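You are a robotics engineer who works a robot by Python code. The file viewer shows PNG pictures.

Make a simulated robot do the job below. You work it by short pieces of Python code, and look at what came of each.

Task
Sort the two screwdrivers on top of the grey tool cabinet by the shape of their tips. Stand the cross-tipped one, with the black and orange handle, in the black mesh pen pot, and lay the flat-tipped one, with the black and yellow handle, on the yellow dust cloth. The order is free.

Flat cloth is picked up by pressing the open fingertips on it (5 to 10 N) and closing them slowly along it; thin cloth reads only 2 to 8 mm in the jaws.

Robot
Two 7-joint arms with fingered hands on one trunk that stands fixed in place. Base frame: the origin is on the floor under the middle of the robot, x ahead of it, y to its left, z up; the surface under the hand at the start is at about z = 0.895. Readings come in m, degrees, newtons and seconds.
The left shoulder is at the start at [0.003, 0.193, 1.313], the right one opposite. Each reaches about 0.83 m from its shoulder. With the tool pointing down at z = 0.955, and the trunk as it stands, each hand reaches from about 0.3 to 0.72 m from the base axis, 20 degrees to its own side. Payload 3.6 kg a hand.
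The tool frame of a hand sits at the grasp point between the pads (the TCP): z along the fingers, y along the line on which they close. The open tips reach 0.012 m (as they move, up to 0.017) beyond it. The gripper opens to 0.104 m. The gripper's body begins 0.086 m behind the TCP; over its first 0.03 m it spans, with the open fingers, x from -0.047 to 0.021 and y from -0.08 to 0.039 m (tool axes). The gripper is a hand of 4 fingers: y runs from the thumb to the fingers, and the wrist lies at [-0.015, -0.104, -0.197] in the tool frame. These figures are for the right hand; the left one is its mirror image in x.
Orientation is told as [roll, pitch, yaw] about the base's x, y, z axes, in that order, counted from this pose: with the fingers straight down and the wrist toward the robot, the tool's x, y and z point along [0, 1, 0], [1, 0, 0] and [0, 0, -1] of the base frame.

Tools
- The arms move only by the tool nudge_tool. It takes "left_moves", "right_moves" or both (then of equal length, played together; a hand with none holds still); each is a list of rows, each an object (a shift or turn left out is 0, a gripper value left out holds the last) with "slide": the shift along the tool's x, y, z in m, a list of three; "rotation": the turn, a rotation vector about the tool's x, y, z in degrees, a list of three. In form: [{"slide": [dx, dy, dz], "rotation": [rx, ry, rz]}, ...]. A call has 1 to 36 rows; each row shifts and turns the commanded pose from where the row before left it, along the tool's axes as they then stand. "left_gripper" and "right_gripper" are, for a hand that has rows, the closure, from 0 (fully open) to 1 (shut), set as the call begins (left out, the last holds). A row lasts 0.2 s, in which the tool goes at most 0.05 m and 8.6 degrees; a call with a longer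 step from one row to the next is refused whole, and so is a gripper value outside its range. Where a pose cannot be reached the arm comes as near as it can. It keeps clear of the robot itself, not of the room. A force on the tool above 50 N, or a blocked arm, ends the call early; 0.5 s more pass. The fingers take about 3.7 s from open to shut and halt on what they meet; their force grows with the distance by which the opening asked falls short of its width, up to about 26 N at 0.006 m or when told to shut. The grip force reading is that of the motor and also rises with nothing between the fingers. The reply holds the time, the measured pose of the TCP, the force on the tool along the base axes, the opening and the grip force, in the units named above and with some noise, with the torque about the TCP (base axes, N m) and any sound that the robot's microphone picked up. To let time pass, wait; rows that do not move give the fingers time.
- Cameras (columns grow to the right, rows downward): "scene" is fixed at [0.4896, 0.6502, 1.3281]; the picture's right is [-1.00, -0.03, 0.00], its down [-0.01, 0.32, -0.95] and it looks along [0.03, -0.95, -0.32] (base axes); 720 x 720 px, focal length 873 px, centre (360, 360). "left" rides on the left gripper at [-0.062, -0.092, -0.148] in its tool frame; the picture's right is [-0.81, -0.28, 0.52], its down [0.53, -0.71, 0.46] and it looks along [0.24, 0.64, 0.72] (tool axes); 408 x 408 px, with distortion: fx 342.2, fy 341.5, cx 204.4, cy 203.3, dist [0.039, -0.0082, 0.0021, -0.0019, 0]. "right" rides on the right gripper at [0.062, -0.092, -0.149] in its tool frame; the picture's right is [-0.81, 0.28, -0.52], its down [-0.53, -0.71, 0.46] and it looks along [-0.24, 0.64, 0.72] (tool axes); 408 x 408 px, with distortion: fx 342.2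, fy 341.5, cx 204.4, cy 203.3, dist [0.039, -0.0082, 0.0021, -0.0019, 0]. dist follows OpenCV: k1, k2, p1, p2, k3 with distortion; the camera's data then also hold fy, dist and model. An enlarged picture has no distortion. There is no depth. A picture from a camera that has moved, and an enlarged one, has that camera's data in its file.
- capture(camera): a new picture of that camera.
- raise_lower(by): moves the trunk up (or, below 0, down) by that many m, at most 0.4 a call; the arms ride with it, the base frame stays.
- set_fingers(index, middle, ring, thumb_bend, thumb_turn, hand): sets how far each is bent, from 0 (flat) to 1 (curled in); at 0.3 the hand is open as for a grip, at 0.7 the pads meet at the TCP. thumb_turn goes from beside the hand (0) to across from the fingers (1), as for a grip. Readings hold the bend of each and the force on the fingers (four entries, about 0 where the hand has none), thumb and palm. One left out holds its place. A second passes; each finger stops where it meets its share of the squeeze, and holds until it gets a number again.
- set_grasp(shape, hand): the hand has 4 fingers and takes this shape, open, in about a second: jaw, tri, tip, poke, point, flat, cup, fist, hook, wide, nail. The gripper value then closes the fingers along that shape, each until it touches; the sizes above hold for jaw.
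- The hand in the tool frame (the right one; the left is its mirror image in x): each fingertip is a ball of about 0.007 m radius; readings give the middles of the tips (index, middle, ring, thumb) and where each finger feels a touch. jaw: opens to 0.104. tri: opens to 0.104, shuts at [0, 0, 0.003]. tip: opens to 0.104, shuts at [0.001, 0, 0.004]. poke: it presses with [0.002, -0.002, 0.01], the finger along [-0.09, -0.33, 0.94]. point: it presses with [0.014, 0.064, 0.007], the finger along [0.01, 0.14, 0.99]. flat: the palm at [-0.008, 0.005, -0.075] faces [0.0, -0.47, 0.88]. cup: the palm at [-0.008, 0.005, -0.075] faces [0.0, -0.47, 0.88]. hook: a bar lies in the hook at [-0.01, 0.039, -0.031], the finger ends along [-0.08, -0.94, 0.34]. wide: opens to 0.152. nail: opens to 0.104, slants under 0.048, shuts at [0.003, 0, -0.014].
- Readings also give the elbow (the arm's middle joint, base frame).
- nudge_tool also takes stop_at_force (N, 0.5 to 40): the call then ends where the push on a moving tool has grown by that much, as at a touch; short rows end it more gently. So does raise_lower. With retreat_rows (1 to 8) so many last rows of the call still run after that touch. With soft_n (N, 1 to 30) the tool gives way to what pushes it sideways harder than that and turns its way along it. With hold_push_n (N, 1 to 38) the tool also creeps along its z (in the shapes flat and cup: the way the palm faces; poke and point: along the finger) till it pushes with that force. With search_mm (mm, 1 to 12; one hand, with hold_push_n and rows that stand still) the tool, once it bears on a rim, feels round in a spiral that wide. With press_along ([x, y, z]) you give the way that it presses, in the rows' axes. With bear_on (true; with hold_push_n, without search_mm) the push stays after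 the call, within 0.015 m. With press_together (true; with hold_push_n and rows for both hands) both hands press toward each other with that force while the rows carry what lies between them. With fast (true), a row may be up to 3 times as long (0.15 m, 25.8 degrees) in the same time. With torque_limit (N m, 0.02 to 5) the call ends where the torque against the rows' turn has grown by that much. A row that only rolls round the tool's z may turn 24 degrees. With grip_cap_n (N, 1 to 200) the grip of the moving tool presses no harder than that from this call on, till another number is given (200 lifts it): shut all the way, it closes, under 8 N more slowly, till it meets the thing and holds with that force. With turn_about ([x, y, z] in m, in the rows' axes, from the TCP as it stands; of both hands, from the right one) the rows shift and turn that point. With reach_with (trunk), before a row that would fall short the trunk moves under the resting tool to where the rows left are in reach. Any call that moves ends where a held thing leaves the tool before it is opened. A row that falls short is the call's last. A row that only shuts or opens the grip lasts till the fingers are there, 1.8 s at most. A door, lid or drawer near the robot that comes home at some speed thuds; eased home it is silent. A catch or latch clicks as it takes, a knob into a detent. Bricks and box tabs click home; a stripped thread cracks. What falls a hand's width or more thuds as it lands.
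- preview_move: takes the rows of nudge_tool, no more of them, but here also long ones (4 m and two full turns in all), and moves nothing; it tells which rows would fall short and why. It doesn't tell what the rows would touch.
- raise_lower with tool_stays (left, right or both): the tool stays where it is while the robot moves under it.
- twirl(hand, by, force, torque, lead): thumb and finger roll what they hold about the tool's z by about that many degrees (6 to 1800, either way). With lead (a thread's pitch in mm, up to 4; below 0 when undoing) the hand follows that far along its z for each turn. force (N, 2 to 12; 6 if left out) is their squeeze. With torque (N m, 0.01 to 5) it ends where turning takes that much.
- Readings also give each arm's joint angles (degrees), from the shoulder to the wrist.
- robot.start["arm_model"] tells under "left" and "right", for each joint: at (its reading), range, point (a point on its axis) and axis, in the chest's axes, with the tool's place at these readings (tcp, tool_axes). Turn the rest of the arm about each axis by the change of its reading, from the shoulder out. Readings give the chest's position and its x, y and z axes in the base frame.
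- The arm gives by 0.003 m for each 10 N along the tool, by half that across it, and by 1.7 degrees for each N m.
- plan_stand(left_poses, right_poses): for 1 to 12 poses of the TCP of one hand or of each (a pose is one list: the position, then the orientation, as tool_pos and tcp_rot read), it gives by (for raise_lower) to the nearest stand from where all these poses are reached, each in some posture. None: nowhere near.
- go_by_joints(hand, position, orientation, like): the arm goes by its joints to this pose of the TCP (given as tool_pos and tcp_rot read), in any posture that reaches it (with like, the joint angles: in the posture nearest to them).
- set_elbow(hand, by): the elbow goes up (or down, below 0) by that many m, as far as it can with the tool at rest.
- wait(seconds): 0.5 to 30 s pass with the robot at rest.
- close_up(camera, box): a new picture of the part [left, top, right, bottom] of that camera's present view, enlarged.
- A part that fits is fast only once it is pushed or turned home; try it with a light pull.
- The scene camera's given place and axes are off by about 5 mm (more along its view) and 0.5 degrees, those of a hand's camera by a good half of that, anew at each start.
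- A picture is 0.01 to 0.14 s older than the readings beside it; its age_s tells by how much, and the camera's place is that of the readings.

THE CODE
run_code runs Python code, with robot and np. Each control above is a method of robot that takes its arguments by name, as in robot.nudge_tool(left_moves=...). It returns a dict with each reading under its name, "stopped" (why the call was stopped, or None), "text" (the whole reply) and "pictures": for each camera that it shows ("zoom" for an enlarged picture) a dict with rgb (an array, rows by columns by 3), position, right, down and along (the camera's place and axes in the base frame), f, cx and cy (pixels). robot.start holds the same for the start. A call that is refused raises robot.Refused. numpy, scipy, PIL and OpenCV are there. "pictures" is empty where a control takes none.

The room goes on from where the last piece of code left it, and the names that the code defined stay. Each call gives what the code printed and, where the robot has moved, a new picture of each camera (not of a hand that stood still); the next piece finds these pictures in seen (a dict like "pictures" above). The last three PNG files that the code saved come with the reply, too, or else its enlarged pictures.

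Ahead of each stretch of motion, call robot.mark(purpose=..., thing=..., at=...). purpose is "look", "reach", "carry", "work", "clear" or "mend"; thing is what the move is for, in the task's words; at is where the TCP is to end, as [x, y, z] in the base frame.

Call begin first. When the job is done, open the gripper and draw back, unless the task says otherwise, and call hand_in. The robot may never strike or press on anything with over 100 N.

Request:
begin()

```text
The code runs in /workdir/runs/start0.
clock: 0.0
left_tool_pos: [0.5706, 0.1172, 1.2269]
left_tcp_rot: [0.0, 0.0, 0.0]
left_ft_force: [-0.6, -0.2, 0.2]
left_ft_torque: [0.02, 0.01, -0.03]
left_opening: 0.1037
left_grasp_force: 0.1
left_shape: jaw
left_bend: [0.3, 0.3, 0.3, 0.3, 0.97]
left_finger forces: [0.1, 0.0, 0.0, 0.1, 0.0, 0.0]
left_fingertips: [[-0.0067, 0.0581, 0.0028], [0.011, 0.0596, 0.0043], [0.0279, 0.0602, 0.0001], [0.0001, -0.0591, 0.0022]]
left_joint angles: [88.5, 28.0, -55.8, 85.8, 50.5, -94.2, 44.1]
left_elbow: [0.29, 0.3188, 1.2878]
right_tool_pos: [0.4901, -0.349, 1.1884]
right_tcp_rot: [0.0, 0.0, 0.0]
right_ft_force: [-0.4, 0.4, 0.2]
right_ft_torque: [0.03, -0.04, -0.01]
right_opening: 0.1038
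right_grasp_force: 0.1
right_shape: jaw
right_bend: [0.3, 0.3, 0.3, 0.3, 0.97]
right_finger forces: [0.0, 0.1, 0.0, 0.0, 0.0, 0.0]
right_fingertips: [[0.0059, 0.0576, 0.0031], [-0.011, 0.059, 0.0038], [-0.0278, 0.0586, -0.0005], [0.0005, -0.0587, 0.0021]]
right_joint angles: [54.5, 47.4, -10.1, 101.1, 49.2, -100.6, 15.3]
right_elbow: [0.18, -0.422, 1.1889]
trunk travel left (down, up): [-0.536, 0.0]
chest position: [-0.0173, -0.0001, 1.3153]
chest axes: [[0.993, 0.0, -0.1183], [0.0, 1.0, 0.0], [0.1183, 0.0, 0.993]]
at 0 s; pictures: scene, right, left
```

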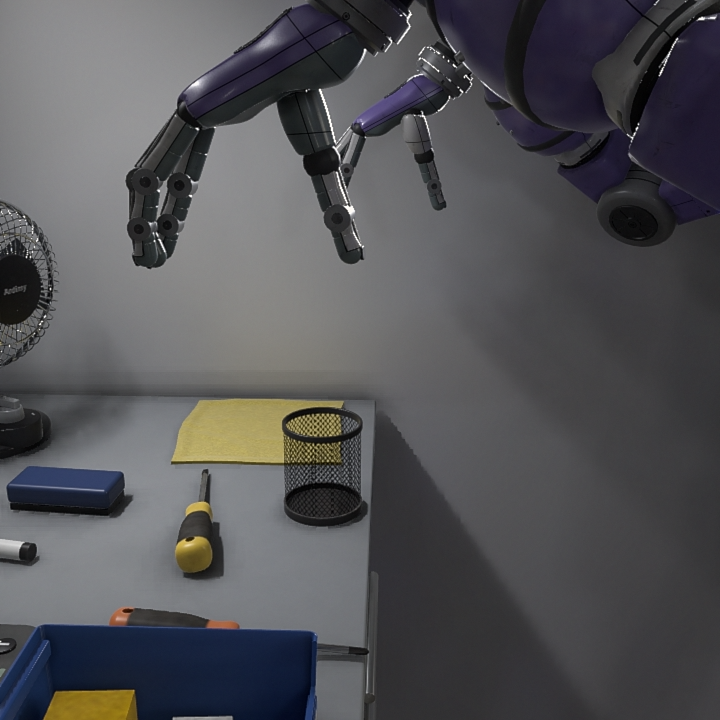

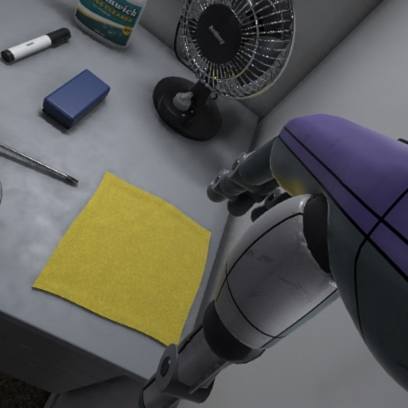

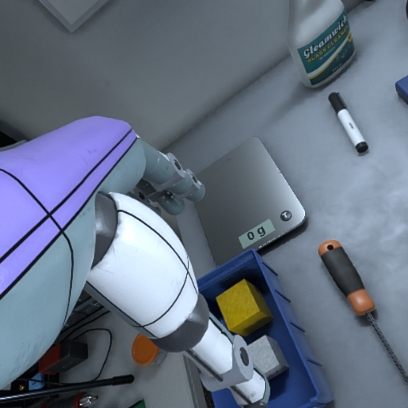

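```python
import numpy as np, cv2
from PIL import Image
s=robot.start
print(s.keys())
for k,v in s['pictures'].items():
    print(k,{a:b for a,b in v.items() if a!='rgb'})
print(s['arm_model'])
r=robot.close_up(camera='scene',box=[100,380,400,680])
print(r['text'])
z1=r['pictures']['zoom']
print({a:b for a,b in z1.items() if a!='rgb'}, z1['rgb'].shape)
r=robot.close_up(camera='left',box=[258,220,408,408])
z2=r['pictures']['zoom']
r=robot.close_up(camera='right',box=[0,120,240,360])
z3=r['pictures']['zoom']
```

```text
dict_keys(['stopped', 'text', 'clock', 'left_tool_pos', 'left_tcp_rot', 'left_ft_force', 'left_ft_torque', 'left_opening', 'left_grasp_force', 'left_shape', 'left_bend', 'left_finger forces', 'left_fingertips', 'left_joint angles', 'left_elbow', 'right_tool_pos', 'right_tcp_rot', 'right_ft_force', 'right_ft_torque', 'right_opening', 'right_grasp_force', 'right_shape', 'right_bend', 'right_finger forces', 'right_fingertips', 'right_joint angles', 'right_elbow', 'trunk travel left (down, up)', 'chest position', 'chest axes', 'pictures', 'arm_model'])
scene {'position': array([0.4896, 0.6502, 1.3281]), 'right': array([-0.9996, -0.0287,  0.    ]), 'down': array([-0.0092,  0.3192, -0.9476]), 'along': array([ 0.0272, -0.9472, -0.3193]), 'f': 872.9, 'cx': 360.0, 'cy': 360.0, 'age_s': 0.019}
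right {'position': array([ 0.3978, -0.2879,  1.3373]), 'right': array([ 0.2752, -0.8096,  0.5185]), 'down': array([-0.7135, -0.5335, -0.4543]), 'along': array([ 0.6443, -0.2449, -0.7244]), 'f': 342.2, 'cx': 204.4, 'cy': 203.3, 'fy': 341.5, 'dist': array([ 0.039 , -0.0082,  0.0021, -0.0019,  0.    ]), 'model': 'radial', 'age_s': 0.031}
left {'position': array([0.4778, 0.0564, 1.3745]), 'right': array([-0.2752, -0.8099, -0.518 ]), 'down': array([-0.7134,  0.5332, -0.4546]), 'along': array([ 0.6444,  0.2445, -0.7245]), 'f': 342.2, 'cx': 204.4, 'cy': 203.3, 'fy': 341.5, 'dist': array([ 0.039 , -0.0082,  0.0021, -0.0019,  0.    ]), 'model': 'radial', 'age_s': 0.039}
{'left': {'at': [88.54, 27.98, -55.82, 85.79, 50.5, -94.21, 44.11], 'range': [[-66.0, 170.0], [-23.0, 147.0], [-147.0, 147.0], [2.0, 144.0], [-164.0, 164.0], [-115.0, 115.0], [-172.0, 172.0]], 'point': [[0.02, 0.1246, 0.0], [0.02, 0.1926, 0.0], [0.1026, 0.2365, -0.0021], [0.3072, 0.3177, 0.0091], [0.3749, 0.2689, 0.0578], [0.4662, 0.1329, 0.1652], [0.5043, 0.1329, 0.1255]], 'axis': [[0.0, -1.0, 0.0], [0.0255, 0.0, 0.9997], [-0.8829, -0.4691, 0.0225], [0.2424, -0.4961, -0.8337], [-0.466, 0.6942, -0.5486], [-0.5024, -0.718, -0.4818], [-0.6922, 0.0, 0.7217]], 'slides': [False, False, False, False, False, False, False], 'tcp': [0.5933, 0.1179, -0.0183], 'tool_axes': [[0.0, 1.0, 0.0], [0.993, 0.0, 0.1184], [0.1184, 0.0, -0.993]]}, 'right': {'at': [54.47, 47.36, -10.1, 101.14, 49.2, -100.56, 15.25], 'range': [[-66.0, 170.0], [-23.0, 147.0], [-147.0, 147.0], [2.0, 144.0], [-164.0, 164.0], [-115.0, 115.0], [-172.0, 172.0]], 'point': [[0.02, -0.1246, 0.0], [0.02, -0.1926, 0.0], [0.0716, -0.2615, -0.0368], [0.2117, -0.4187, -0.1016], [0.2827, -0.4152, -0.0361], [0.392, -0.3646, 0.1183], [0.43, -0.3645, 0.0786]], 'axis': [[0.0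, -1.0, 0.0], [-0.5811, 0.0, -0.8139], [0.5513, -0.7356, -0.3936], [-0.4876, -0.6669, 0.5635], [0.5577, 0.2586, 0.7887], [0.19, -0.9648, 0.1821], [0.6921, 0.0001, -0.7218]], 'slides': [False, False, False, False, False, False, False], 'tcp': [0.519, -0.3495, -0.0652], 'tool_axes': [[0.0, 1.0, 0.0], [0.993, 0.0, 0.1183], [0.1183, 0.0, -0.993]]}}
2.40 times; it has an f, cx and cy of its own
{'position': array([0.4896, 0.6502, 1.3281]), 'right': array([-0.9996, -0.0287,  0.    ]), 'down': array([-0.0092,  0.3192, -0.9476]), 'along': array([ 0.0272, -0.9472, -0.3193]), 'f': 2095.0, 'cx': 624.0, 'cy': -48.0, 'age_s': 0.019} (720, 720, 3)
at 0 s; pictures: 002_zoom.png, 003_zoom.png, 004_zoom.png
```

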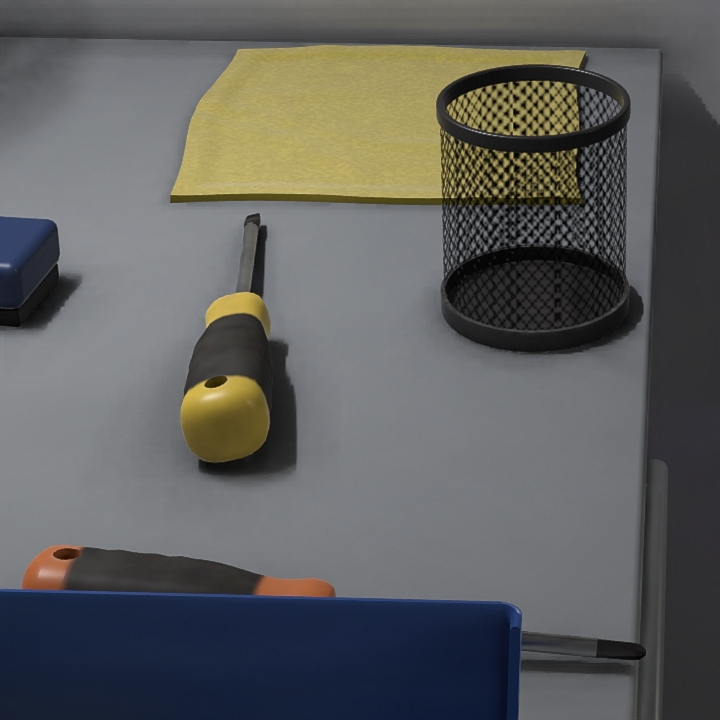

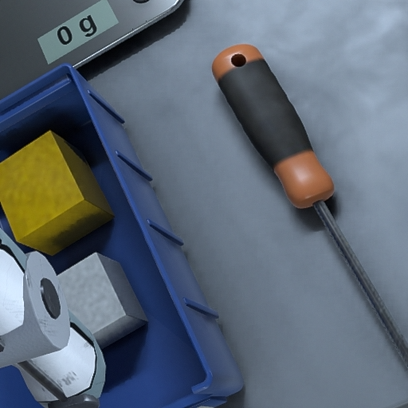

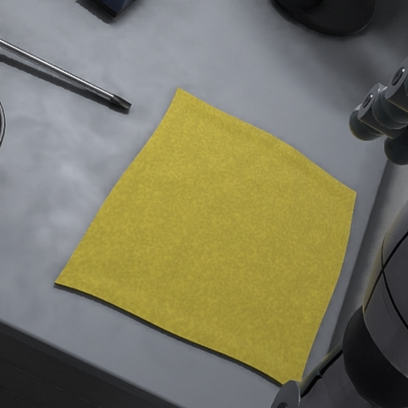

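```python
def ray(c,u,v):
    if 'dist' in c and c.get('dist') is not None:
        K=np.array([[c['f'],0,c['cx']],[0,c.get('fy',c['f']),c['cy']],[0,0,1]])
        p=cv2.undistortPoints(np.array([[[u,v]]],float),K,np.array(c['dist'],float))[0,0]
    else:
        p=[(u-c['cx'])/c['f'],(v-c['cy'])/c.get('fy',c['f'])]
    d=p[0]*np.array(c['right'])+p[1]*np.array(c['down'])+np.array(c['along'])
    return np.array(c['position']),d/np.linalg.norm(d)
def onz(c,u,v,z):
    o,d=ray(c,u,v); return o+d*(z-o[2])/d[2]
def proj(c,P):
    P=np.array(P)-np.array(c['position'])
    x,y,z=P@np.array(c['right']),P@np.array(c['down']),P@np.array(c['along'])
    x/=z;y/=z
    if 'dist' in c and c.get('dist') is not None:
        k1,k2,p1,p2,k3=c['dist'];r2=x*x+y*y;k=1+k1*r2+k2*r2*r2+k3*r2**3
        x,y=x*k+2*p1*x*y+p2*(r2+2*x*x),y*k+p1*(r2+2*y*y)+2*p2*x*y
    return np.array([c['cx']+c['f']*x,c['cy']+c.get('fy',c['f'])*y])
def tri(*rs):
    A=np.zeros((3,3));b=np.zeros(3)
    for o,d in rs:
        M=np.eye(3)-np.outer(d,d);A+=M;b+=M@o
    P=np.linalg.solve(A,b)
    return P,[np.linalg.norm(np.cross(P-o,d)) for o,d in rs]
np.set_printoptions(precision=4,suppress=True)
S=s['pictures']['scene'];L0=s['pictures']['left'];R0=s['pictures']['right']
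print({a:b for a,b in z2.items() if a!='rgb'});print({a:b for a,b in z3.items() if a!='rgb'})
print('cloth corner near-far', tri(ray(z1,171,198),ray(z3,179,88)))
print('cloth corner far-far', tri(ray(z1,238,49),ray(z3,356,193)))
print('cloth corner near-near', tri(ray(z1,582,201),ray(z3,54,284)))
print('cloth corner 4', tri(ray(z1,586,52),ray(z3,300,391)))
print('flat tip', tri(ray(z1,253,215),ray(z3,130,106)))
print('orange hole', tri(ray(z1,67,553),ray(z2,238,60)))
print('orange band', tri(ray(z1,262,576),ray(z2,294,156)))
for z in (0.895,):
  for n,uv in dict(potfront=(535,350),potL=(441,303),potR=(630,303),edge1=(661,50),edge2=(640,700)).items(): print(n,onz(z1,*uv,z))
for n,uv in dict(butt=(225,425),neck=(238,310),tip=(253,216)).items(): print(n,onz(z1,*uv,0.91),onz(z1,*uv,0.90))
for n,uv in dict(butt=(24,580),neck=(335,595),tip=(646,652)).items(): print(n,onz(z1,*uv,0.91),onz(z1,*uv,0.90))
for n,uv in dict(butt=(231,47),neck=(318,203),sh=(408,360)).items(): print(n,onz(z2,*uv,0.91),onz(z2,*uv,0.90))
z4=robot.close_up(camera='scene',box=[150,460,270,580])['pictures']['zoom']
z5=robot.close_up(camera='scene',box=[260,400,390,530])['pictures']['zoom']
z6=robot.close_up(camera='scene',box=[100,500,380,720])['pictures']['zoom']
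```

```text
{'position': array([0.4778, 0.0564, 1.3745]), 'right': array([-0.2752, -0.8099, -0.518 ]), 'down': array([-0.7134,  0.5332, -0.4546]), 'along': array([ 0.6444,  0.2445, -0.7245]), 'f': 752.8, 'cx': -37.2, 'cy': -35.9, 'age_s': 0.039}
{'position': array([ 0.3978, -0.2879,  1.3373]), 'right': array([ 0.2752, -0.8096,  0.5185]), 'down': array([-0.7135, -0.5335, -0.4543]), 'along': array([ 0.6443, -0.2449, -0.7244]), 'f': 584.8, 'cx': 345.3, 'cy': 142.4, 'age_s': 0.031}
cloth corner near-far (array([ 0.7369, -0.269 ,  0.8907]), [np.float64(0.001065699303998675), np.float64(0.0010656993039985523)])
cloth corner far-far (array([ 0.7449, -0.4689,  0.8903]), [np.float64(0.0008944053538348922), np.float64(0.0008944053538347841)])
cloth corner near-near (array([ 0.5361, -0.2759,  0.8877]), [np.float64(0.0006072836383311433), np.float64(0.0006072836383308508)])
cloth corner 4 (array([ 0.546 , -0.4798,  0.8867]), [np.float64(0.0021036113458873253), np.float64(0.00210361134588724)])
flat tip (array([ 0.6913, -0.2447,  0.8935]), [np.float64(0.00031622787291694823), np.float64(0.000316227872916778)])
orange hole (array([0.6901, 0.0641, 0.9194]), [np.float64(0.00018724253737428036), np.float64(0.00018724253737426093)])
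orange band (array([0.6252, 0.0668, 0.9138]), [np.float64(0.00016482262597662333), np.float64(0.0001648226259766389)])
potfront [ 0.5485 -0.1177  0.895 ]
potL [ 0.5919 -0.1572  0.895 ]
potR [ 0.5103 -0.1595  0.895 ]
edge1 [ 0.5005 -0.4608  0.895 ]
edge2 [0.5003 0.1013 0.895 ]
butt [ 0.6586 -0.0317  0.91  ] [ 0.6626 -0.048   0.9   ]
neck [ 0.6719 -0.1208  0.91  ] [ 0.6762 -0.1392  0.9   ]
tip [ 0.6831 -0.2093  0.91  ] [ 0.6877 -0.2299  0.9   ]
butt [0.7049 0.0658 0.91  ] [0.7101 0.0519 0.9   ]
neck [0.6008 0.071  0.91  ] [0.6035 0.0571 0.9   ]
tip [0.4986 0.0974 0.91  ] [0.4988 0.0841 0.9   ]
butt [0.7044 0.0635 0.91  ] [0.7092 0.0637 0.9   ]
neck [0.598  0.0696 0.91  ] [0.6006 0.0699 0.9   ]
sh [0.5167 0.0732 0.91  ] [0.5176 0.0736 0.9   ]
at 0 s; pictures: 005_zoom.png, 006_zoom.png, 007_zoom.png
```

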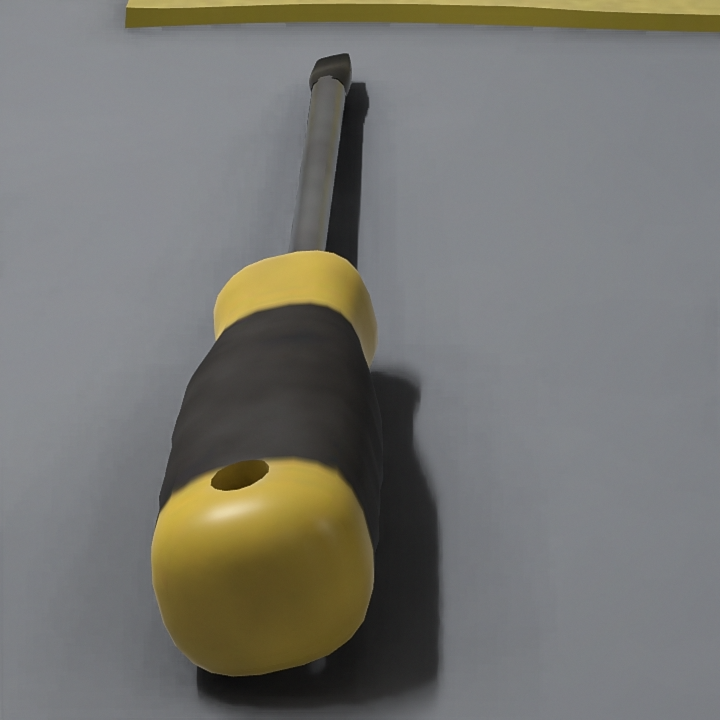

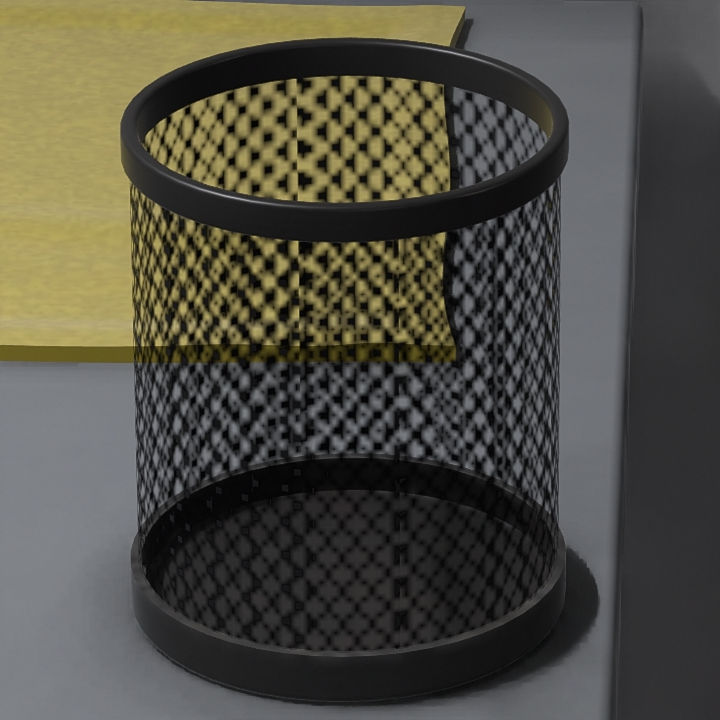

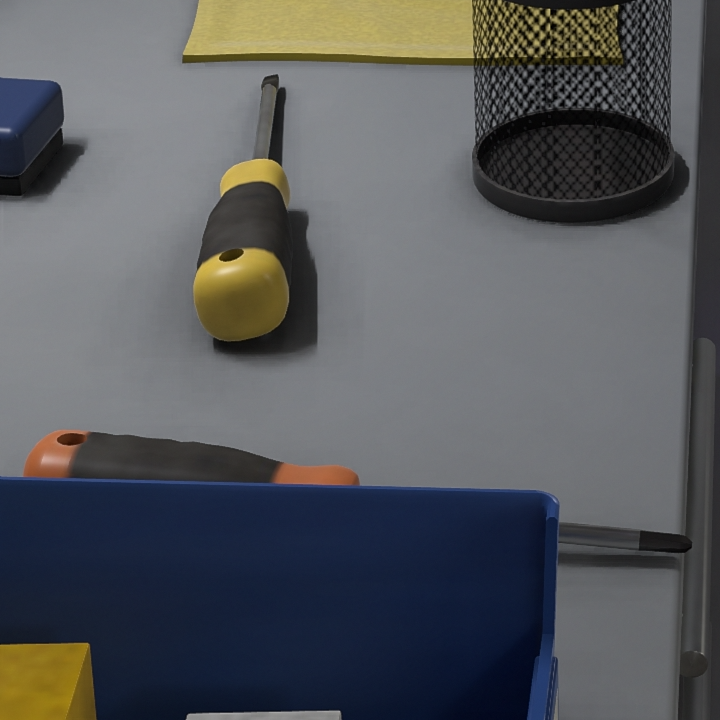

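```python
from scipy.spatial.transform import Rotation as Rot, Slerp
from scipy.optimize import least_squares
RT0=np.array([[0,1,0],[1,0,0],[0,0,-1.]]).T
def R_of(rpy): return Rot.from_euler('xyz',rpy,degrees=True).as_matrix()@RT0
def rpy_of(R): return Rot.from_matrix(R@RT0.T).as_euler('xyz',degrees=True)
# pot fit
for zt in (0.887,0.89,0.895):
    def res(p):
        x,y,r,h=p;a=np.linspace(0,2*np.pi,720)
        top=np.array([proj(z5,[x+r*np.cos(t),y+r*np.sin(t),zt+h]) for t in a])
        bot=np.array([proj(z5,[x+r*np.cos(t),y+r*np.sin(t),zt]) for t in a])
        return [top[:,0].min()-121,top[:,0].max()-569,top[:,1].min()-38,top[:,1].max()-212,bot[:,0].min()-132,bot[:,0].max()-566,bot[:,1].max()-702]
    f=least_squares(res,[0.55,-0.16,0.04,0.1]);print(zt,f.x,f.fun)
print('pot rim in right', onz(R0,2,195,0.99), onz(R0,2,195,0.9))
# bin corners
print('bin far', tri(ray(S,40,626),ray(L0,254,249)))
print('bin near', tri(ray(S,316,632),ray(z2,207,385)))
for name,hand,poses in [
 ('yellow R','right',[[0.668,-0.09,0.903,0,0,8],[0.63,-0.35,0.905,0,0,30]]),
 ('orange L -90','left',[[0.655,0.066,0.903,0,0,-93]]),
 ('orange L +90','left',[[0.655,0.066,0.903,0,0,87]]),
 ('orange R +90','right',[[0.655,0.066,0.903,0,0,87]]),
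 ('orange R -90','right',[[0.655,0.066,0.903,0,0,-93]]),
]:
    r=robot.plan_stand(**{hand+'_poses':poses});print(name,r['text'],{k:v for k,v in r.items() if k not in('text','pictures')})
```

```text
0.887 [ 0.5518 -0.1712  0.0412  0.0973] [-1.8868 -1.1811  0.3157 -0.2373  1.8299  1.3458 -0.0537]
0.89 [ 0.5514 -0.1656  0.0409  0.0966] [-1.8868 -1.1811  0.3157 -0.2373  1.8299  1.3458 -0.0537]
0.895 [ 0.5507 -0.1563  0.0405  0.0955] [-1.8868 -1.1811  0.3157 -0.2373  1.8299  1.3458 -0.0537]
pot rim in right [ 0.5694 -0.2059  0.99  ] [ 0.6139 -0.1846  0.9   ]
bin far (array([0.7211, 0.1508, 0.9658]), [np.float64(0.001151717175612907), np.float64(0.0011517171756130727)])
bin near (array([0.5332, 0.1554, 0.9688]), [np.float64(9.918976154173587e-05), np.float64(9.918976154193317e-05)])
yellow R by: -0.3 {'stopped': None, 'by': -0.3}
orange L -90 by: None {'stopped': None, 'by': None}
orange L +90 by: None {'stopped': None, 'by': None}
orange R +90 by: None {'stopped': None, 'by': None}
orange R -90 by: None {'stopped': None, 'by': None}
at 0 s; pictures: scene
```

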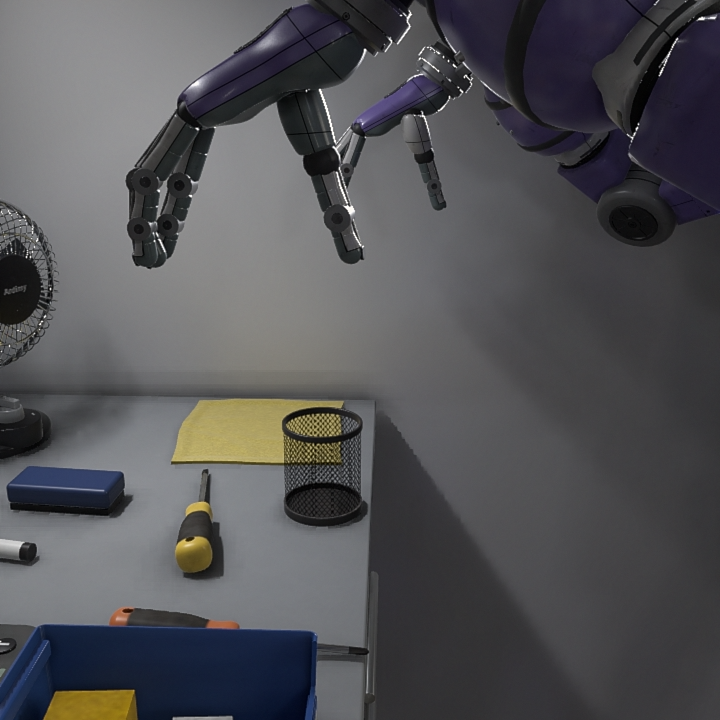

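```python
AM=s['arm_model']
def fk(hand,q,full=False):
    m=AM[hand];R=np.eye(3);t=np.zeros(3);pts=[];axs=[]
    for i in range(7):
        a=np.array(m['axis'][i]);a/=np.linalg.norm(a);p=np.array(m['point'][i])
        pts.append(R@p+t);axs.append(R@a)
        Ri=Rot.from_rotvec(a*np.radians(q[i]-m['at'][i])).as_matrix()
        t=R@(p-Ri@p)+t;R=R@Ri
    P=R@np.array(m['tcp'])+t;Rt=R@np.array(m['tool_axes']).T
    return (P,Rt,np.array(pts),np.array(axs)) if full else (P,Rt)
for e in (2,10,20,30,40,60,90):
    q=list(AM['left']['at']);q[3]=e
    P,Rt,pts,axs=fk('left',q,True);print(e,np.linalg.norm(pts[5]-pts[1]),Rt.T@(pts[5]-P))
import time
t0=time.time()
for hand,yaw in (('left',-93),('left',87),('right',87),('right',-93)):
  for x in (0.64,0.66):
    out=[]
    for tilt in (5,10,15,20,25,30,40):
        R=Rot.from_euler('y',-tilt,degrees=True).as_matrix()@R_of([0,0,yaw])
        r=robot.plan_stand(**{hand+'_poses':[[x,0.066,0.903]+list(map(float,rpy_of(R)))]})
        out.append((tilt,r['by']))
    print(hand,yaw,x,out,time.time()-t0)
```

```text
2 0.6009759807913629 [ 0.015  -0.1045 -0.1973]
10 0.6028482178085564 [ 0.015  -0.1045 -0.1973]
20 0.6010651361831386 [ 0.015  -0.1045 -0.1973]
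30 0.5947148851931197 [ 0.015  -0.1045 -0.1973]
40 0.5838460316516514 [ 0.015  -0.1045 -0.1973]
60 0.5489191057608986 [ 0.015  -0.1045 -0.1973]
90 0.46580385663381724 [ 0.015  -0.1045 -0.1973]
left -93 0.64 [(5, -0.3), (10, -0.3), (15, -0.3), (20, -0.3), (25, -0.3), (30, -0.2), (40, -0.2)] 0.4255986213684082
left -93 0.66 [(5, -0.3), (10, -0.3), (15, -0.3), (20, -0.3), (25, -0.3), (30, -0.3), (40, -0.2)] 0.8485867977142334
left 87 0.64 [(5, -0.3), (10, -0.3), (15, -0.3), (20, -0.3), (25, -0.3), (30, -0.3), (40, -0.2)] 1.2590961456298828
left 87 0.66 [(5, None), (10, -0.3), (15, -0.3), (20, -0.3), (25, -0.3), (30, -0.3), (40, -0.3)] 1.6683895587921143
right 87 0.64 [(5, -0.3), (10, -0.3), (15, -0.3), (20, -0.3), (25, -0.3), (30, -0.3), (40, -0.2)] 2.094709873199463
right 87 0.66 [(5, None), (10, -0.3), (15, -0.3), (20, -0.3), (25, -0.3), (30, -0.3), (40, -0.2)] 2.5401904582977295
right -93 0.64 [(5, None), (10, None), (15, None), (20, None), (25, None), (30, -0.3), (40, -0.3)] 2.975477457046509
right -93 0.66 [(5, None), (10, None), (15, None), (20, None), (25, None), (30, None), (40, -0.3)] 3.4013259410858154
at 0 s; pictures: scene
```

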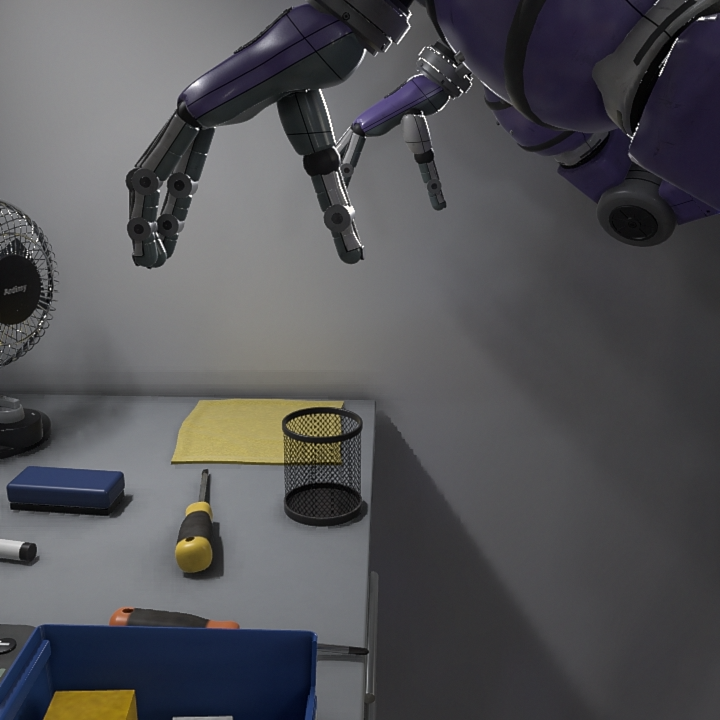

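```python
last=dict(s)
def upd(r):
    for k,v in r.items():
        if k!='pictures': last[k]=v
    return r
def pose(hand): return np.array(last[hand+'_tool_pos'],float),R_of(last[hand+'_tcp_rot'])
def show(r,hand):
    print('stopped:',r['stopped'],'| t',r.get('clock'))
    for k in ('tool_pos','tcp_rot','ft_force','ft_torque','opening','grasp_force','finger forces','fingertips','joint angles','elbow'):
        print('  ',k,r.get(hand+'_'+k))
    print('  chest',r.get('chest position'),r.get('chest axes'),r.get('trunk travel left (down, up)'))
def path(wps,v=0.035,w=7.0,smooth=0.12,ramp=2.5):
    # wps: [(P,R)...]; rounded polyline, eased at both ends
    Ps=np.array([p for p,_ in wps]);Rs=Rot.from_matrix([R for _,R in wps])
    cost=[max(np.linalg.norm(Ps[i+1]-Ps[i])/v,np.degrees((Rs[i].inv()*Rs[i+1]).magnitude())/w,1e-6) for i in range(len(wps)-1)]
    T=np.r_[0,np.cumsum(cost)];N=601;u=np.linspace(0,T[-1],N)
    P=np.stack([np.interp(u,T,Ps[:,k]) for k in range(3)],1);Q=Slerp(T,Rs)(u).as_quat()
    for i in range(1,N):
        if Q[i]@Q[i-1]<0:Q[i]*=-1
    X=np.c_[P,Q];m=int(N*smooth)
    if m>0 and len(wps)>2:
        Xe=np.r_[2*X[0]-X[m:0:-1],X,2*X[-1]-X[-2:-m-2:-1]];k=np.hanning(2*m+1);k/=k.sum()
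        X=np.stack([np.convolve(Xe[:,j],k,'valid') for j in range(7)],1)
    n=max(2,int(np.ceil(T[-1]+ramp)))
    sp=np.minimum(1,np.minimum(np.arange(n)+0.5,n-np.arange(n)-0.5)/ramp);uu=np.cumsum(sp)/sp.sum()*T[-1]
    out=[]
    for a in uu:
        x=np.array([np.interp(a,u,X[:,j]) for j in range(7)]);out.append((x[:3],Rot.from_quat(x[3:]).as_matrix()))
    return out
def rows_of(start,poses):
    P,R=start;rows=[]
    for P2,R2 in poses:
        rows.append({'slide':[float(a) for a in R.T@(P2-P)],'rotation':[float(a) for a in Rot.from_matrix(R.T@R2).as_rotvec(degrees=True)]});P,R=P2,R2
    return rows
def mk(hand,wps,**k):
    st=pose(hand);return rows_of(st,path([st]+[(np.array(p,float),R) for p,R in wps],**k))
rows=mk('right',[([0.665,-0.087,1.18],R_of([0,0,8]))])
pv=robot.preview_move(right_moves=rows);print(len(rows),pv['text'])
```

```text
12 every row is in reach
right fingertips at the last pose, as now bent (base frame): [[0.722, -0.073, 1.178], [0.725, -0.09, 1.177], [0.728, -0.107, 1.181], [0.607, -0.096, 1.179]]
at 0 s; pictures: scene
```

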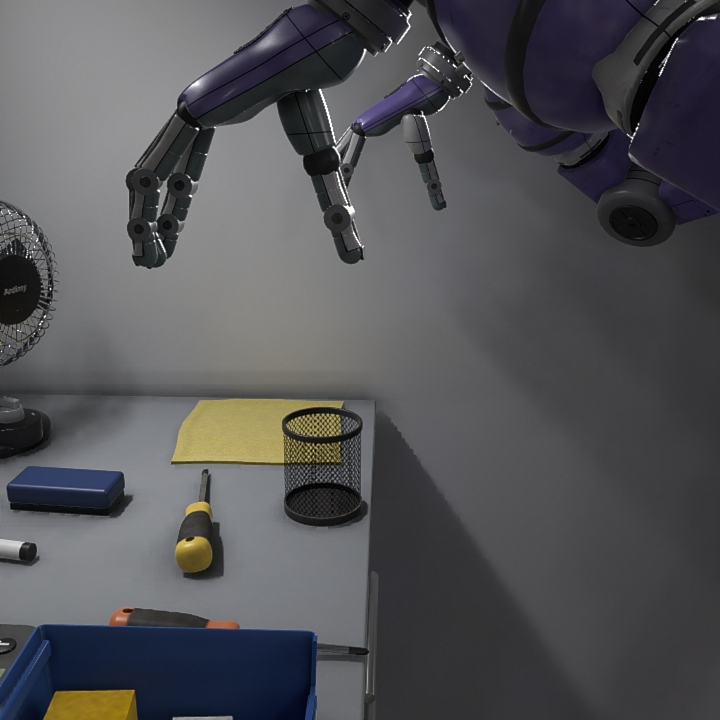

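```python
robot.mark(purpose='reach',thing='flat-tipped screwdriver with the black and yellow handle',at=[0.665,-0.087,0.908])
r=upd(robot.nudge_tool(right_moves=rows,right_gripper=0.42));show(r,'right')
R1=robot.capture(camera='right')['pictures']['right']
S1=robot.capture(camera='scene')['pictures']['scene']
st1=dict(last)
```

```text
stopped: None | t 2.9
   tool_pos [0.6655, -0.087, 1.1812]
   tcp_rot [-0.1, 0.0, 7.9]
   ft_force [0.3, -0.3, -0.3]
   ft_torque [-0.05, 0.0, 0.0]
   opening 0.0599
   grasp_force 0.1
   finger forces [0.0, 0.0, 0.0, 0.1, 0.0, 0.0]
   fingertips [[0.0057, 0.0369, 0.0037], [-0.0112, 0.0369, 0.0037], [-0.0278, 0.0384, 0.0001], [-0.0007, -0.0376, 0.0031]]
   joint angles [84.3, 5.5, -34.5, 48.5, 30.1, -81.0, 14.1]
   elbow [0.3127, -0.2068, 1.2688]
  chest [-0.0173, -0.0001, 1.3153] [[0.993, 0.0, -0.1183], [0.0, 1.0, 0.0], [0.1183, 0.0, 0.993]] [-0.536, 0.0]
at 3 s; pictures: scene, right
```

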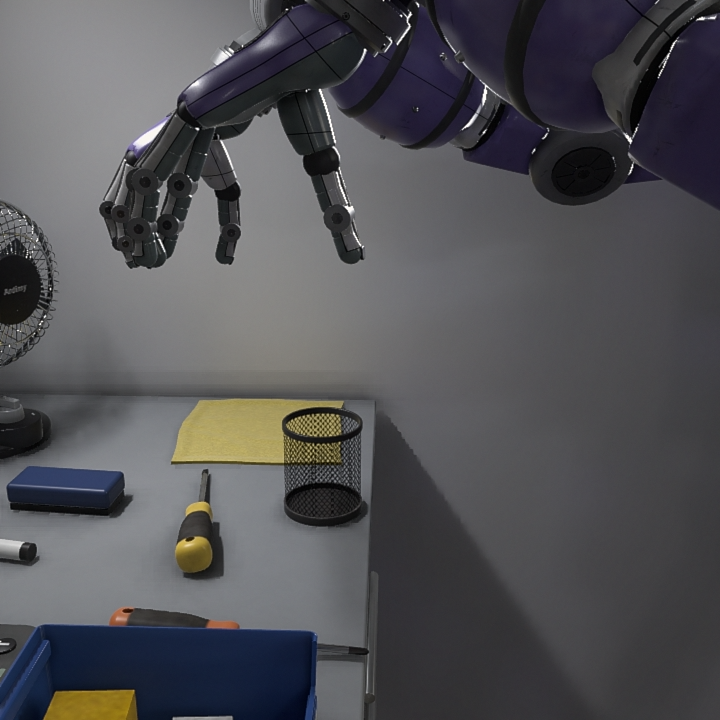

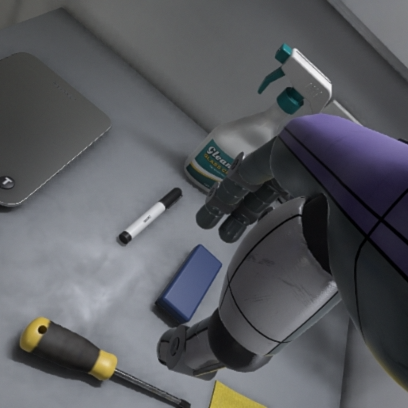

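```python
z7=robot.close_up(camera='right',box=[5,285,128,408])['pictures']['zoom']
z8=robot.close_up(camera='right',box=[120,288,240,408])['pictures']['zoom']
```

```text
at 3 s; pictures: 077_zoom.png, 078_zoom.png
```

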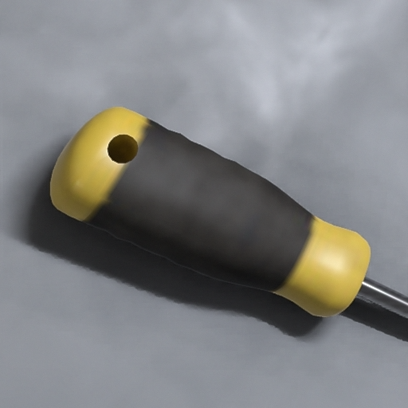

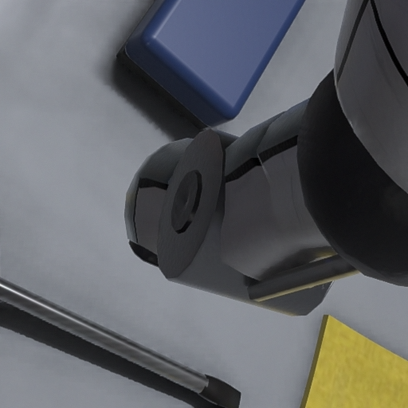

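```python
print('hole',tri(ray(z7,122.5,148.5),ray(z4,240,475)))
print('tip R-R',tri(ray(z8,240,402),ray(z3,130,107)))
print('tip R-S',tri(ray(z8,240,402),ray(z4,334,56)))
print('cloth R-R',tri(ray(z8,328,315),ray(z3,179,88)))
print('cloth R-S',tri(ray(z8,328,315),ray(z4,126,8)))
print('marker end', tri(ray(R1,123,239),ray(L0,362,148)), tri(ray(R1,123,239),ray(S,30,551)))
print('scale btn', tri(ray(R1,7,183),ray(L0,286,215.5)))
for z in (0.902,0.905,0.908):
    print(z,'butt',onz(z7,68,152,z),'neck',onz(z7,362,287,z),'w1',onz(z7,180,135,z),'w2',onz(z7,133,245,z))
```

```text
hole (array([ 0.663 , -0.0483,  0.9181]), [np.float64(0.001998656955902882), np.float64(0.0019986569559030517)])
tip R-R (array([ 0.6855, -0.2464,  0.9026]), [np.float64(0.0006824298785241817), np.float64(0.0006824298785240107)])
tip R-S (array([ 0.6913, -0.2533,  0.8892]), [np.float64(0.001376326668371933), np.float64(0.0013763266683718383)])
cloth R-R (array([ 0.7313, -0.2694,  0.8997]), [np.float64(7.015101987860996e-05), np.float64(7.015101987860474e-05)])
cloth R-S (array([ 0.7369, -0.2757,  0.8881]), [np.float64(0.0011480983944144986), np.float64(0.0011480983944143581)])
marker end (array([ 0.8117, -0.0566,  0.9044]), [np.float64(0.0012735885066720177), np.float64(0.0012735885066720723)]) (array([ 0.8169, -0.0574,  0.8972]), [np.float64(0.00202813640591016), np.float64(0.0020281364059102545)])
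scale btn (array([0.7702, 0.0934, 0.9171]), [np.float64(0.000584803057701738), np.float64(0.0005848030577017755)])
0.902 butt [ 0.655 -0.036  0.902] neck [ 0.6712 -0.1423  0.902 ] w1 [ 0.6779 -0.0611  0.902 ] w2 [ 0.6437 -0.0705  0.902 ]
0.905 butt [ 0.6544 -0.036   0.905 ] neck [ 0.6704 -0.1416  0.905 ] w1 [ 0.6771 -0.061   0.905 ] w2 [ 0.6431 -0.0702  0.905 ]
0.908 butt [ 0.6538 -0.036   0.908 ] neck [ 0.6697 -0.1409  0.908 ] w1 [ 0.6763 -0.0608  0.908 ] w2 [ 0.6426 -0.07    0.908 ]
at 3 s; pictures: none, as the robot has not moved
```

```python
zs1=robot.close_up(camera='scene',box=[90,170,380,290])['pictures']['zoom']
r=upd(robot.raise_lower(by=-0.17));show(r,'right');show(r,'left')
st2=dict(last)
```

```text
stopped: None | t 5.5
   tool_pos [0.6649, -0.0874, 1.0124]
   tcp_rot [0.0, 0.0, 7.9]
   ft_force [-0.5, 0.2, -0.5]
   ft_torque [0.01, 0.0, -0.03]
   opening 0.0599
   grasp_force 0.1
   finger forces [0.1, 0.1, 0.0, 0.0, 0.1, 0.0]
   fingertips [[0.0057, 0.0369, 0.0037], [-0.0112, 0.0369, 0.0037], [-0.0278, 0.0384, 0.0001], [-0.0007, -0.0376, 0.0031]]
   joint angles [94.4, 5.6, -22.1, 79.3, 19.4, -100.7, 15.6]
   elbow [0.3669, -0.2149, 1.0202]
  chest [0.0593, 0.0008, 1.143] [[0.8604, 0.0, -0.5095], [0.0, 1.0, 0.0], [0.5095, 0.0, 0.8604]] [-0.366, 0.17]
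stopped: None | t 5.5
   tool_pos [0.5697, 0.117, 1.0585]
   tcp_rot [-0.3, -0.2, 0.1]
   ft_force [1.0, -0.2, -0.4]
   ft_torque [-0.01, 0.0, -0.02]
   opening 0.1037
   grasp_force 0.0
   finger forces [0.0, 0.1, 0.0, 0.1, 0.0, 0.0]
   fingertips [[-0.0067, 0.0581, 0.0028], [0.011, 0.0596, 0.0043], [0.0279, 0.0602, 0.0001], [0.0001, -0.0591, 0.0022]]
   joint angles [98.5, 23.2, -34.6, 105.2, 39.1, -115.2, 42.4]
   elbow [0.3563, 0.3004, 1.0466]
  chest [0.0593, 0.0008, 1.143] [[0.8604, 0.0, -0.5095], [0.0, 1.0, 0.0], [0.5095, 0.0, 0.8604]] [-0.366, 0.17]
at 5 s; pictures: scene, right, left, 079_zoom.png
```

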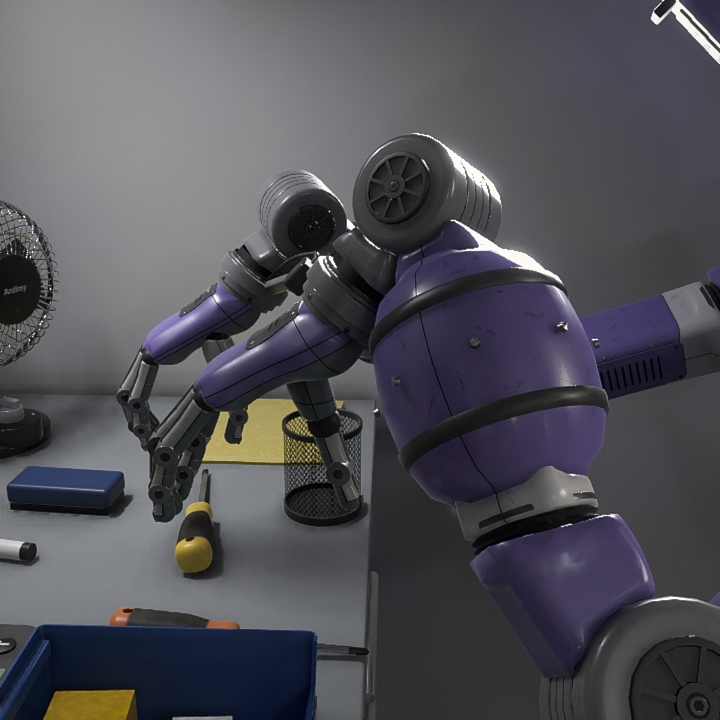

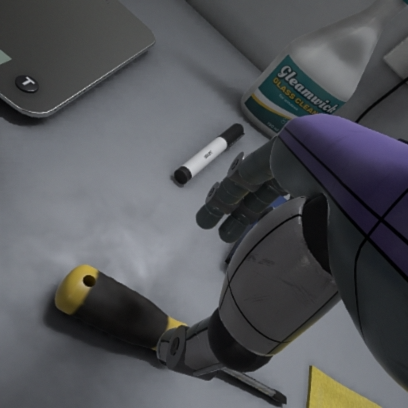

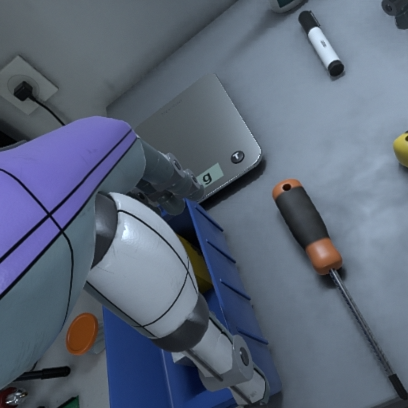

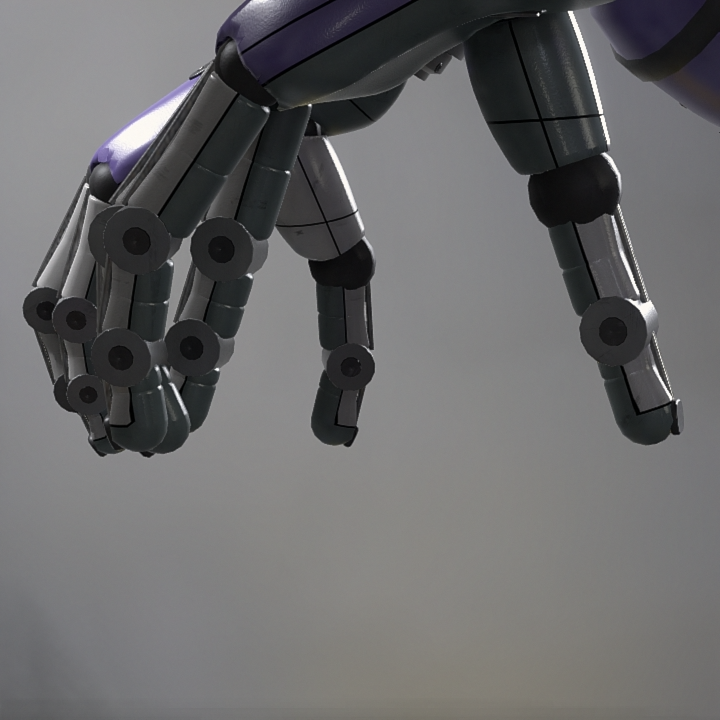

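```python
R2=seen['right'];L2=seen['left'];S2=seen['scene']
def cu(cam,box): return robot.close_up(camera=cam,box=box)['pictures']['zoom']
a1=cu('right',[45,235,195,385]);a2=cu('right',[240,328,320,408]);a3=cu('right',[150,110,260,220])
b1=cu('left',[255,170,365,280]);b2=cu('left',[338,338,408,408]);b3=cu('left',[280,0,370,90])
im=np.vstack([np.hstack([a1['rgb'],a2['rgb'],a3['rgb']]),np.hstack([b1['rgb'],b2['rgb'],b3['rgb']])])
Image.fromarray(im).save('m1.png')
```

```text
at 5 s; pictures: m1.png
```

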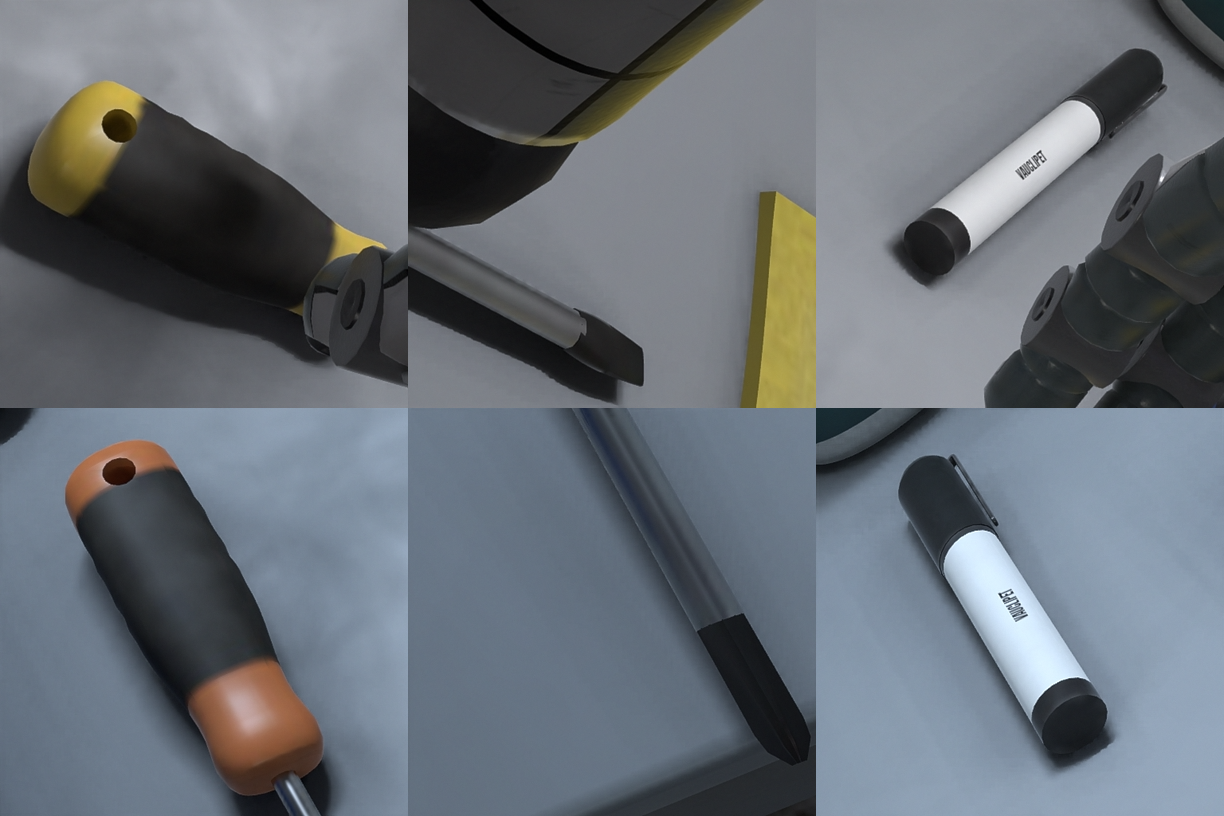

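```python
def corr(c,p):
    A=np.array([c['right'],c['down'],c['along']]).T
    A2=A@Rot.from_rotvec(p[3:6]).as_matrix()
    d={k:v for k,v in c.items()};d['position']=np.array(c['position'])+A@p[:3]
    d['right'],d['down'],d['along']=A2.T;return d
def tipw(st,hand,i): return np.array(st[hand+'_tool_pos'])+R_of(st[hand+'_tcp_rot'])@np.array(st[hand+'_fingertips'][i])
obs={
 'yhole':[('R',z7,122.5,148.5),('S',z4,240,475),('R',a1,119.5,126)],
 'ytip':[('R',z8,240,402),('R',z3,130,107),('S',z4,334,56),('R',a2,235,367)],
 'c1':[('R',z8,328,315),('R',z3,179,88),('S',z4,126,8),('R',a2,368,191)],
 'c2':[('S',z1,238,49),('R',z3,356,193)],
 'c3':[('S',z5,456,348),('R',z3,54,283)],
 'ohole':[('S',z1,67,553),('L',z2,238,60),('L',b1,119,63)],
 'otip':[('S',z6,691,545),('L',b2,393,355)],
 'oneck':[('L',z2,318,203),('L',b1,284,369)],
 'mend':[('R',a3,113,248),('L',b3,258,316),('R',R1,123,239),('L',L0,362,148)],
 'btn':[('R',R1,7,183),('L',L0,286,215.5),('R',R2,27,83.5),('L',L2,237,157)],
}
fixed=[(tipw(st1,'left',3),'S',zs1,644,413),(tipw(st1,'right',3),'S',zs1,333,424),(tipw(s,'right',3),'S',S,438,203)]
names=list(obs);ci={'S':0,'R':1,'L':2}
def unpack(x): return {k:x[6*i:6*i+6] for k,i in ci.items()},{n:x[18+3*i:21+3*i] for i,n in enumerate(names)}
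def resid(x):
    C,P=unpack(x);o=[]
    for k,p in C.items():
        sc=1 if k=='S' else 0.55
        o+=list(p/(sc*np.array([.004,.004,.007,.007,.007,.007])))
    for n in names:
        for k,c,u,v in obs[n]:
            o+=list((proj(corr(c,C[k]),P[n])-[u,v])/c['f']/(0.001 if k=='S' else 0.0028))
    for X,k,c,u,v in fixed: o+=list((proj(corr(c,C[k]),X)-[u,v])/c['f']/0.002)
    o+=[(P['c1'][2]-P['c2'][2])/0.001,(P['c1'][2]-P['c3'][2])/0.001]
    return np.array(o)
x0=np.r_[np.zeros(18),np.concatenate([tri(*[ray(c,u,v) for _,c,u,v in obs[n]])[0] for n in names])]
f=least_squares(resid,x0,x_scale=0.003);C,P=unpack(f.x)
sd=np.sqrt(np.diag(np.linalg.inv(f.jac.T@f.jac)));_,SD=unpack(sd)
print(f.cost,len(f.fun));print(C)
for n in names: print(n,P[n],SD[n])
print('cloth bottom',tri(ray(corr(a2,C['R']),352,192),ray(corr(z4,C['S']),126,27)))
zc5=corr(z5,C['S'])
for zt in (0.892,0.895):
    def res(p):
        x,y,r,h=p;a=np.linspace(0,2*np.pi,360)
        top=np.array([proj(zc5,[x+r*np.cos(t),y+r*np.sin(t),zt+h]) for t in a])
        bot=np.array([proj(zc5,[x+r*np.cos(t),y+r*np.sin(t),zt]) for t in a])
        return [top[:,0].min()-121,top[:,0].max()-569,top[:,1].min()-38,top[:,1].max()-212,bot[:,0].min()-132,bot[:,0].max()-566,bot[:,1].max()-702]
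    g=least_squares(res,[0.55,-0.16,0.04,0.1]);print(zt,g.x)
for z in (0.908,0.911):
    c=corr(z7,C['R']);print(z,'butt',onz(c,68,152,z),'neck',onz(c,362,287,z-0.003),'w1',onz(c,180,135,z),'w2',onz(c,125,240,z))
    c=corr(a1,C['R']);print(z,'butt',onz(c,52,128,z),'w1',onz(c,190,122,z),'w2',onz(c,122,243,z),onz(c,260,167,z),onz(c,198,281,z))
    c=corr(b1,C['L']);print(z,'obutt',onz(c,105,445,z),'w',onz(c,90,548,z),onz(c,192,495,z),onz(c,135,632,z),onz(c,240,577,z),onz(c,190,710,z),onz(c,278,665,z))
```

```text
4.231715709690805 86
{'S': array([ 0.0005, -0.0036,  0.0039,  0.0035, -0.0006, -0.0042]), 'R': array([ 0.0006, -0.0008,  0.0025,  0.0018, -0.0001,  0.0024]), 'L': array([-0.0006,  0.0001, -0.0019,  0.0012, -0.0003, -0.0008])}
yhole [ 0.6623 -0.0477  0.9262] [0.0016 0.0019 0.0021]
ytip [ 0.6894 -0.2461  0.9006] [0.0018 0.0023 0.0021]
c1 [ 0.7348 -0.2692  0.8984] [0.0019 0.0024 0.002 ]
c2 [ 0.7422 -0.4656  0.8984] [0.0023 0.003  0.0021]
c3 [ 0.5361 -0.2754  0.898 ] [0.0017 0.0022 0.002 ]
ohole [0.6875 0.0635 0.9267] [0.0018 0.0019 0.0024]
otip [0.4985 0.0728 0.9002] [0.0014 0.0019 0.0026]
oneck [0.5965 0.0689 0.916 ] [0.0038 0.0019 0.0096]
mend [ 0.8129 -0.0567  0.9051] [0.0035 0.002  0.0038]
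btn [0.7716 0.0938 0.9181] [0.0028 0.0021 0.0033]
cloth bottom (array([ 0.7345, -0.268 ,  0.8954]), [np.float64(0.00012472240628847619), np.float64(0.00012472240628845282)])
0.892 [ 0.5515 -0.1771  0.0412  0.0972]
0.895 [ 0.5511 -0.1714  0.0409  0.0965]
0.908 butt [ 0.6567 -0.0354  0.908 ] neck [ 0.6732 -0.1407  0.905 ] w1 [ 0.6791 -0.0602  0.908 ] w2 [ 0.6454 -0.0664  0.908 ]
0.908 butt [ 0.6588 -0.035   0.908 ] w1 [ 0.6821 -0.0632  0.908 ] w2 [ 0.6456 -0.0669  0.908 ] [ 0.6836 -0.0869  0.908 ] [ 0.6486 -0.0889  0.908 ]
0.908 obutt [0.6042 0.1156 0.908 ] w [0.5836 0.1297 0.908 ] [0.5836 0.1021 0.908 ] [0.5621 0.1281 0.908 ] [0.5627 0.101  0.908 ] [0.5428 0.124  0.908 ] [0.5434 0.1024 0.908 ]
0.911 butt [ 0.6561 -0.0355  0.911 ] neck [ 0.6724 -0.14    0.908 ] w1 [ 0.6784 -0.06    0.911 ] w2 [ 0.6448 -0.0662  0.911 ]
0.911 butt [ 0.6577 -0.035   0.911 ] w1 [ 0.6808 -0.0629  0.911 ] w2 [ 0.6447 -0.0666  0.911 ] [ 0.6823 -0.0863  0.911 ] [ 0.6477 -0.0883  0.911 ]
0.911 obutt [0.6029 0.115  0.911 ] w [0.5825 0.129  0.911 ] [0.5825 0.1017 0.911 ] [0.5613 0.1274 0.911 ] [0.5618 0.1005 0.911 ] [0.5421 0.1233 0.911 ] [0.5427 0.1019 0.911 ]
at 5 s; pictures: none, as the robot has not moved
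```

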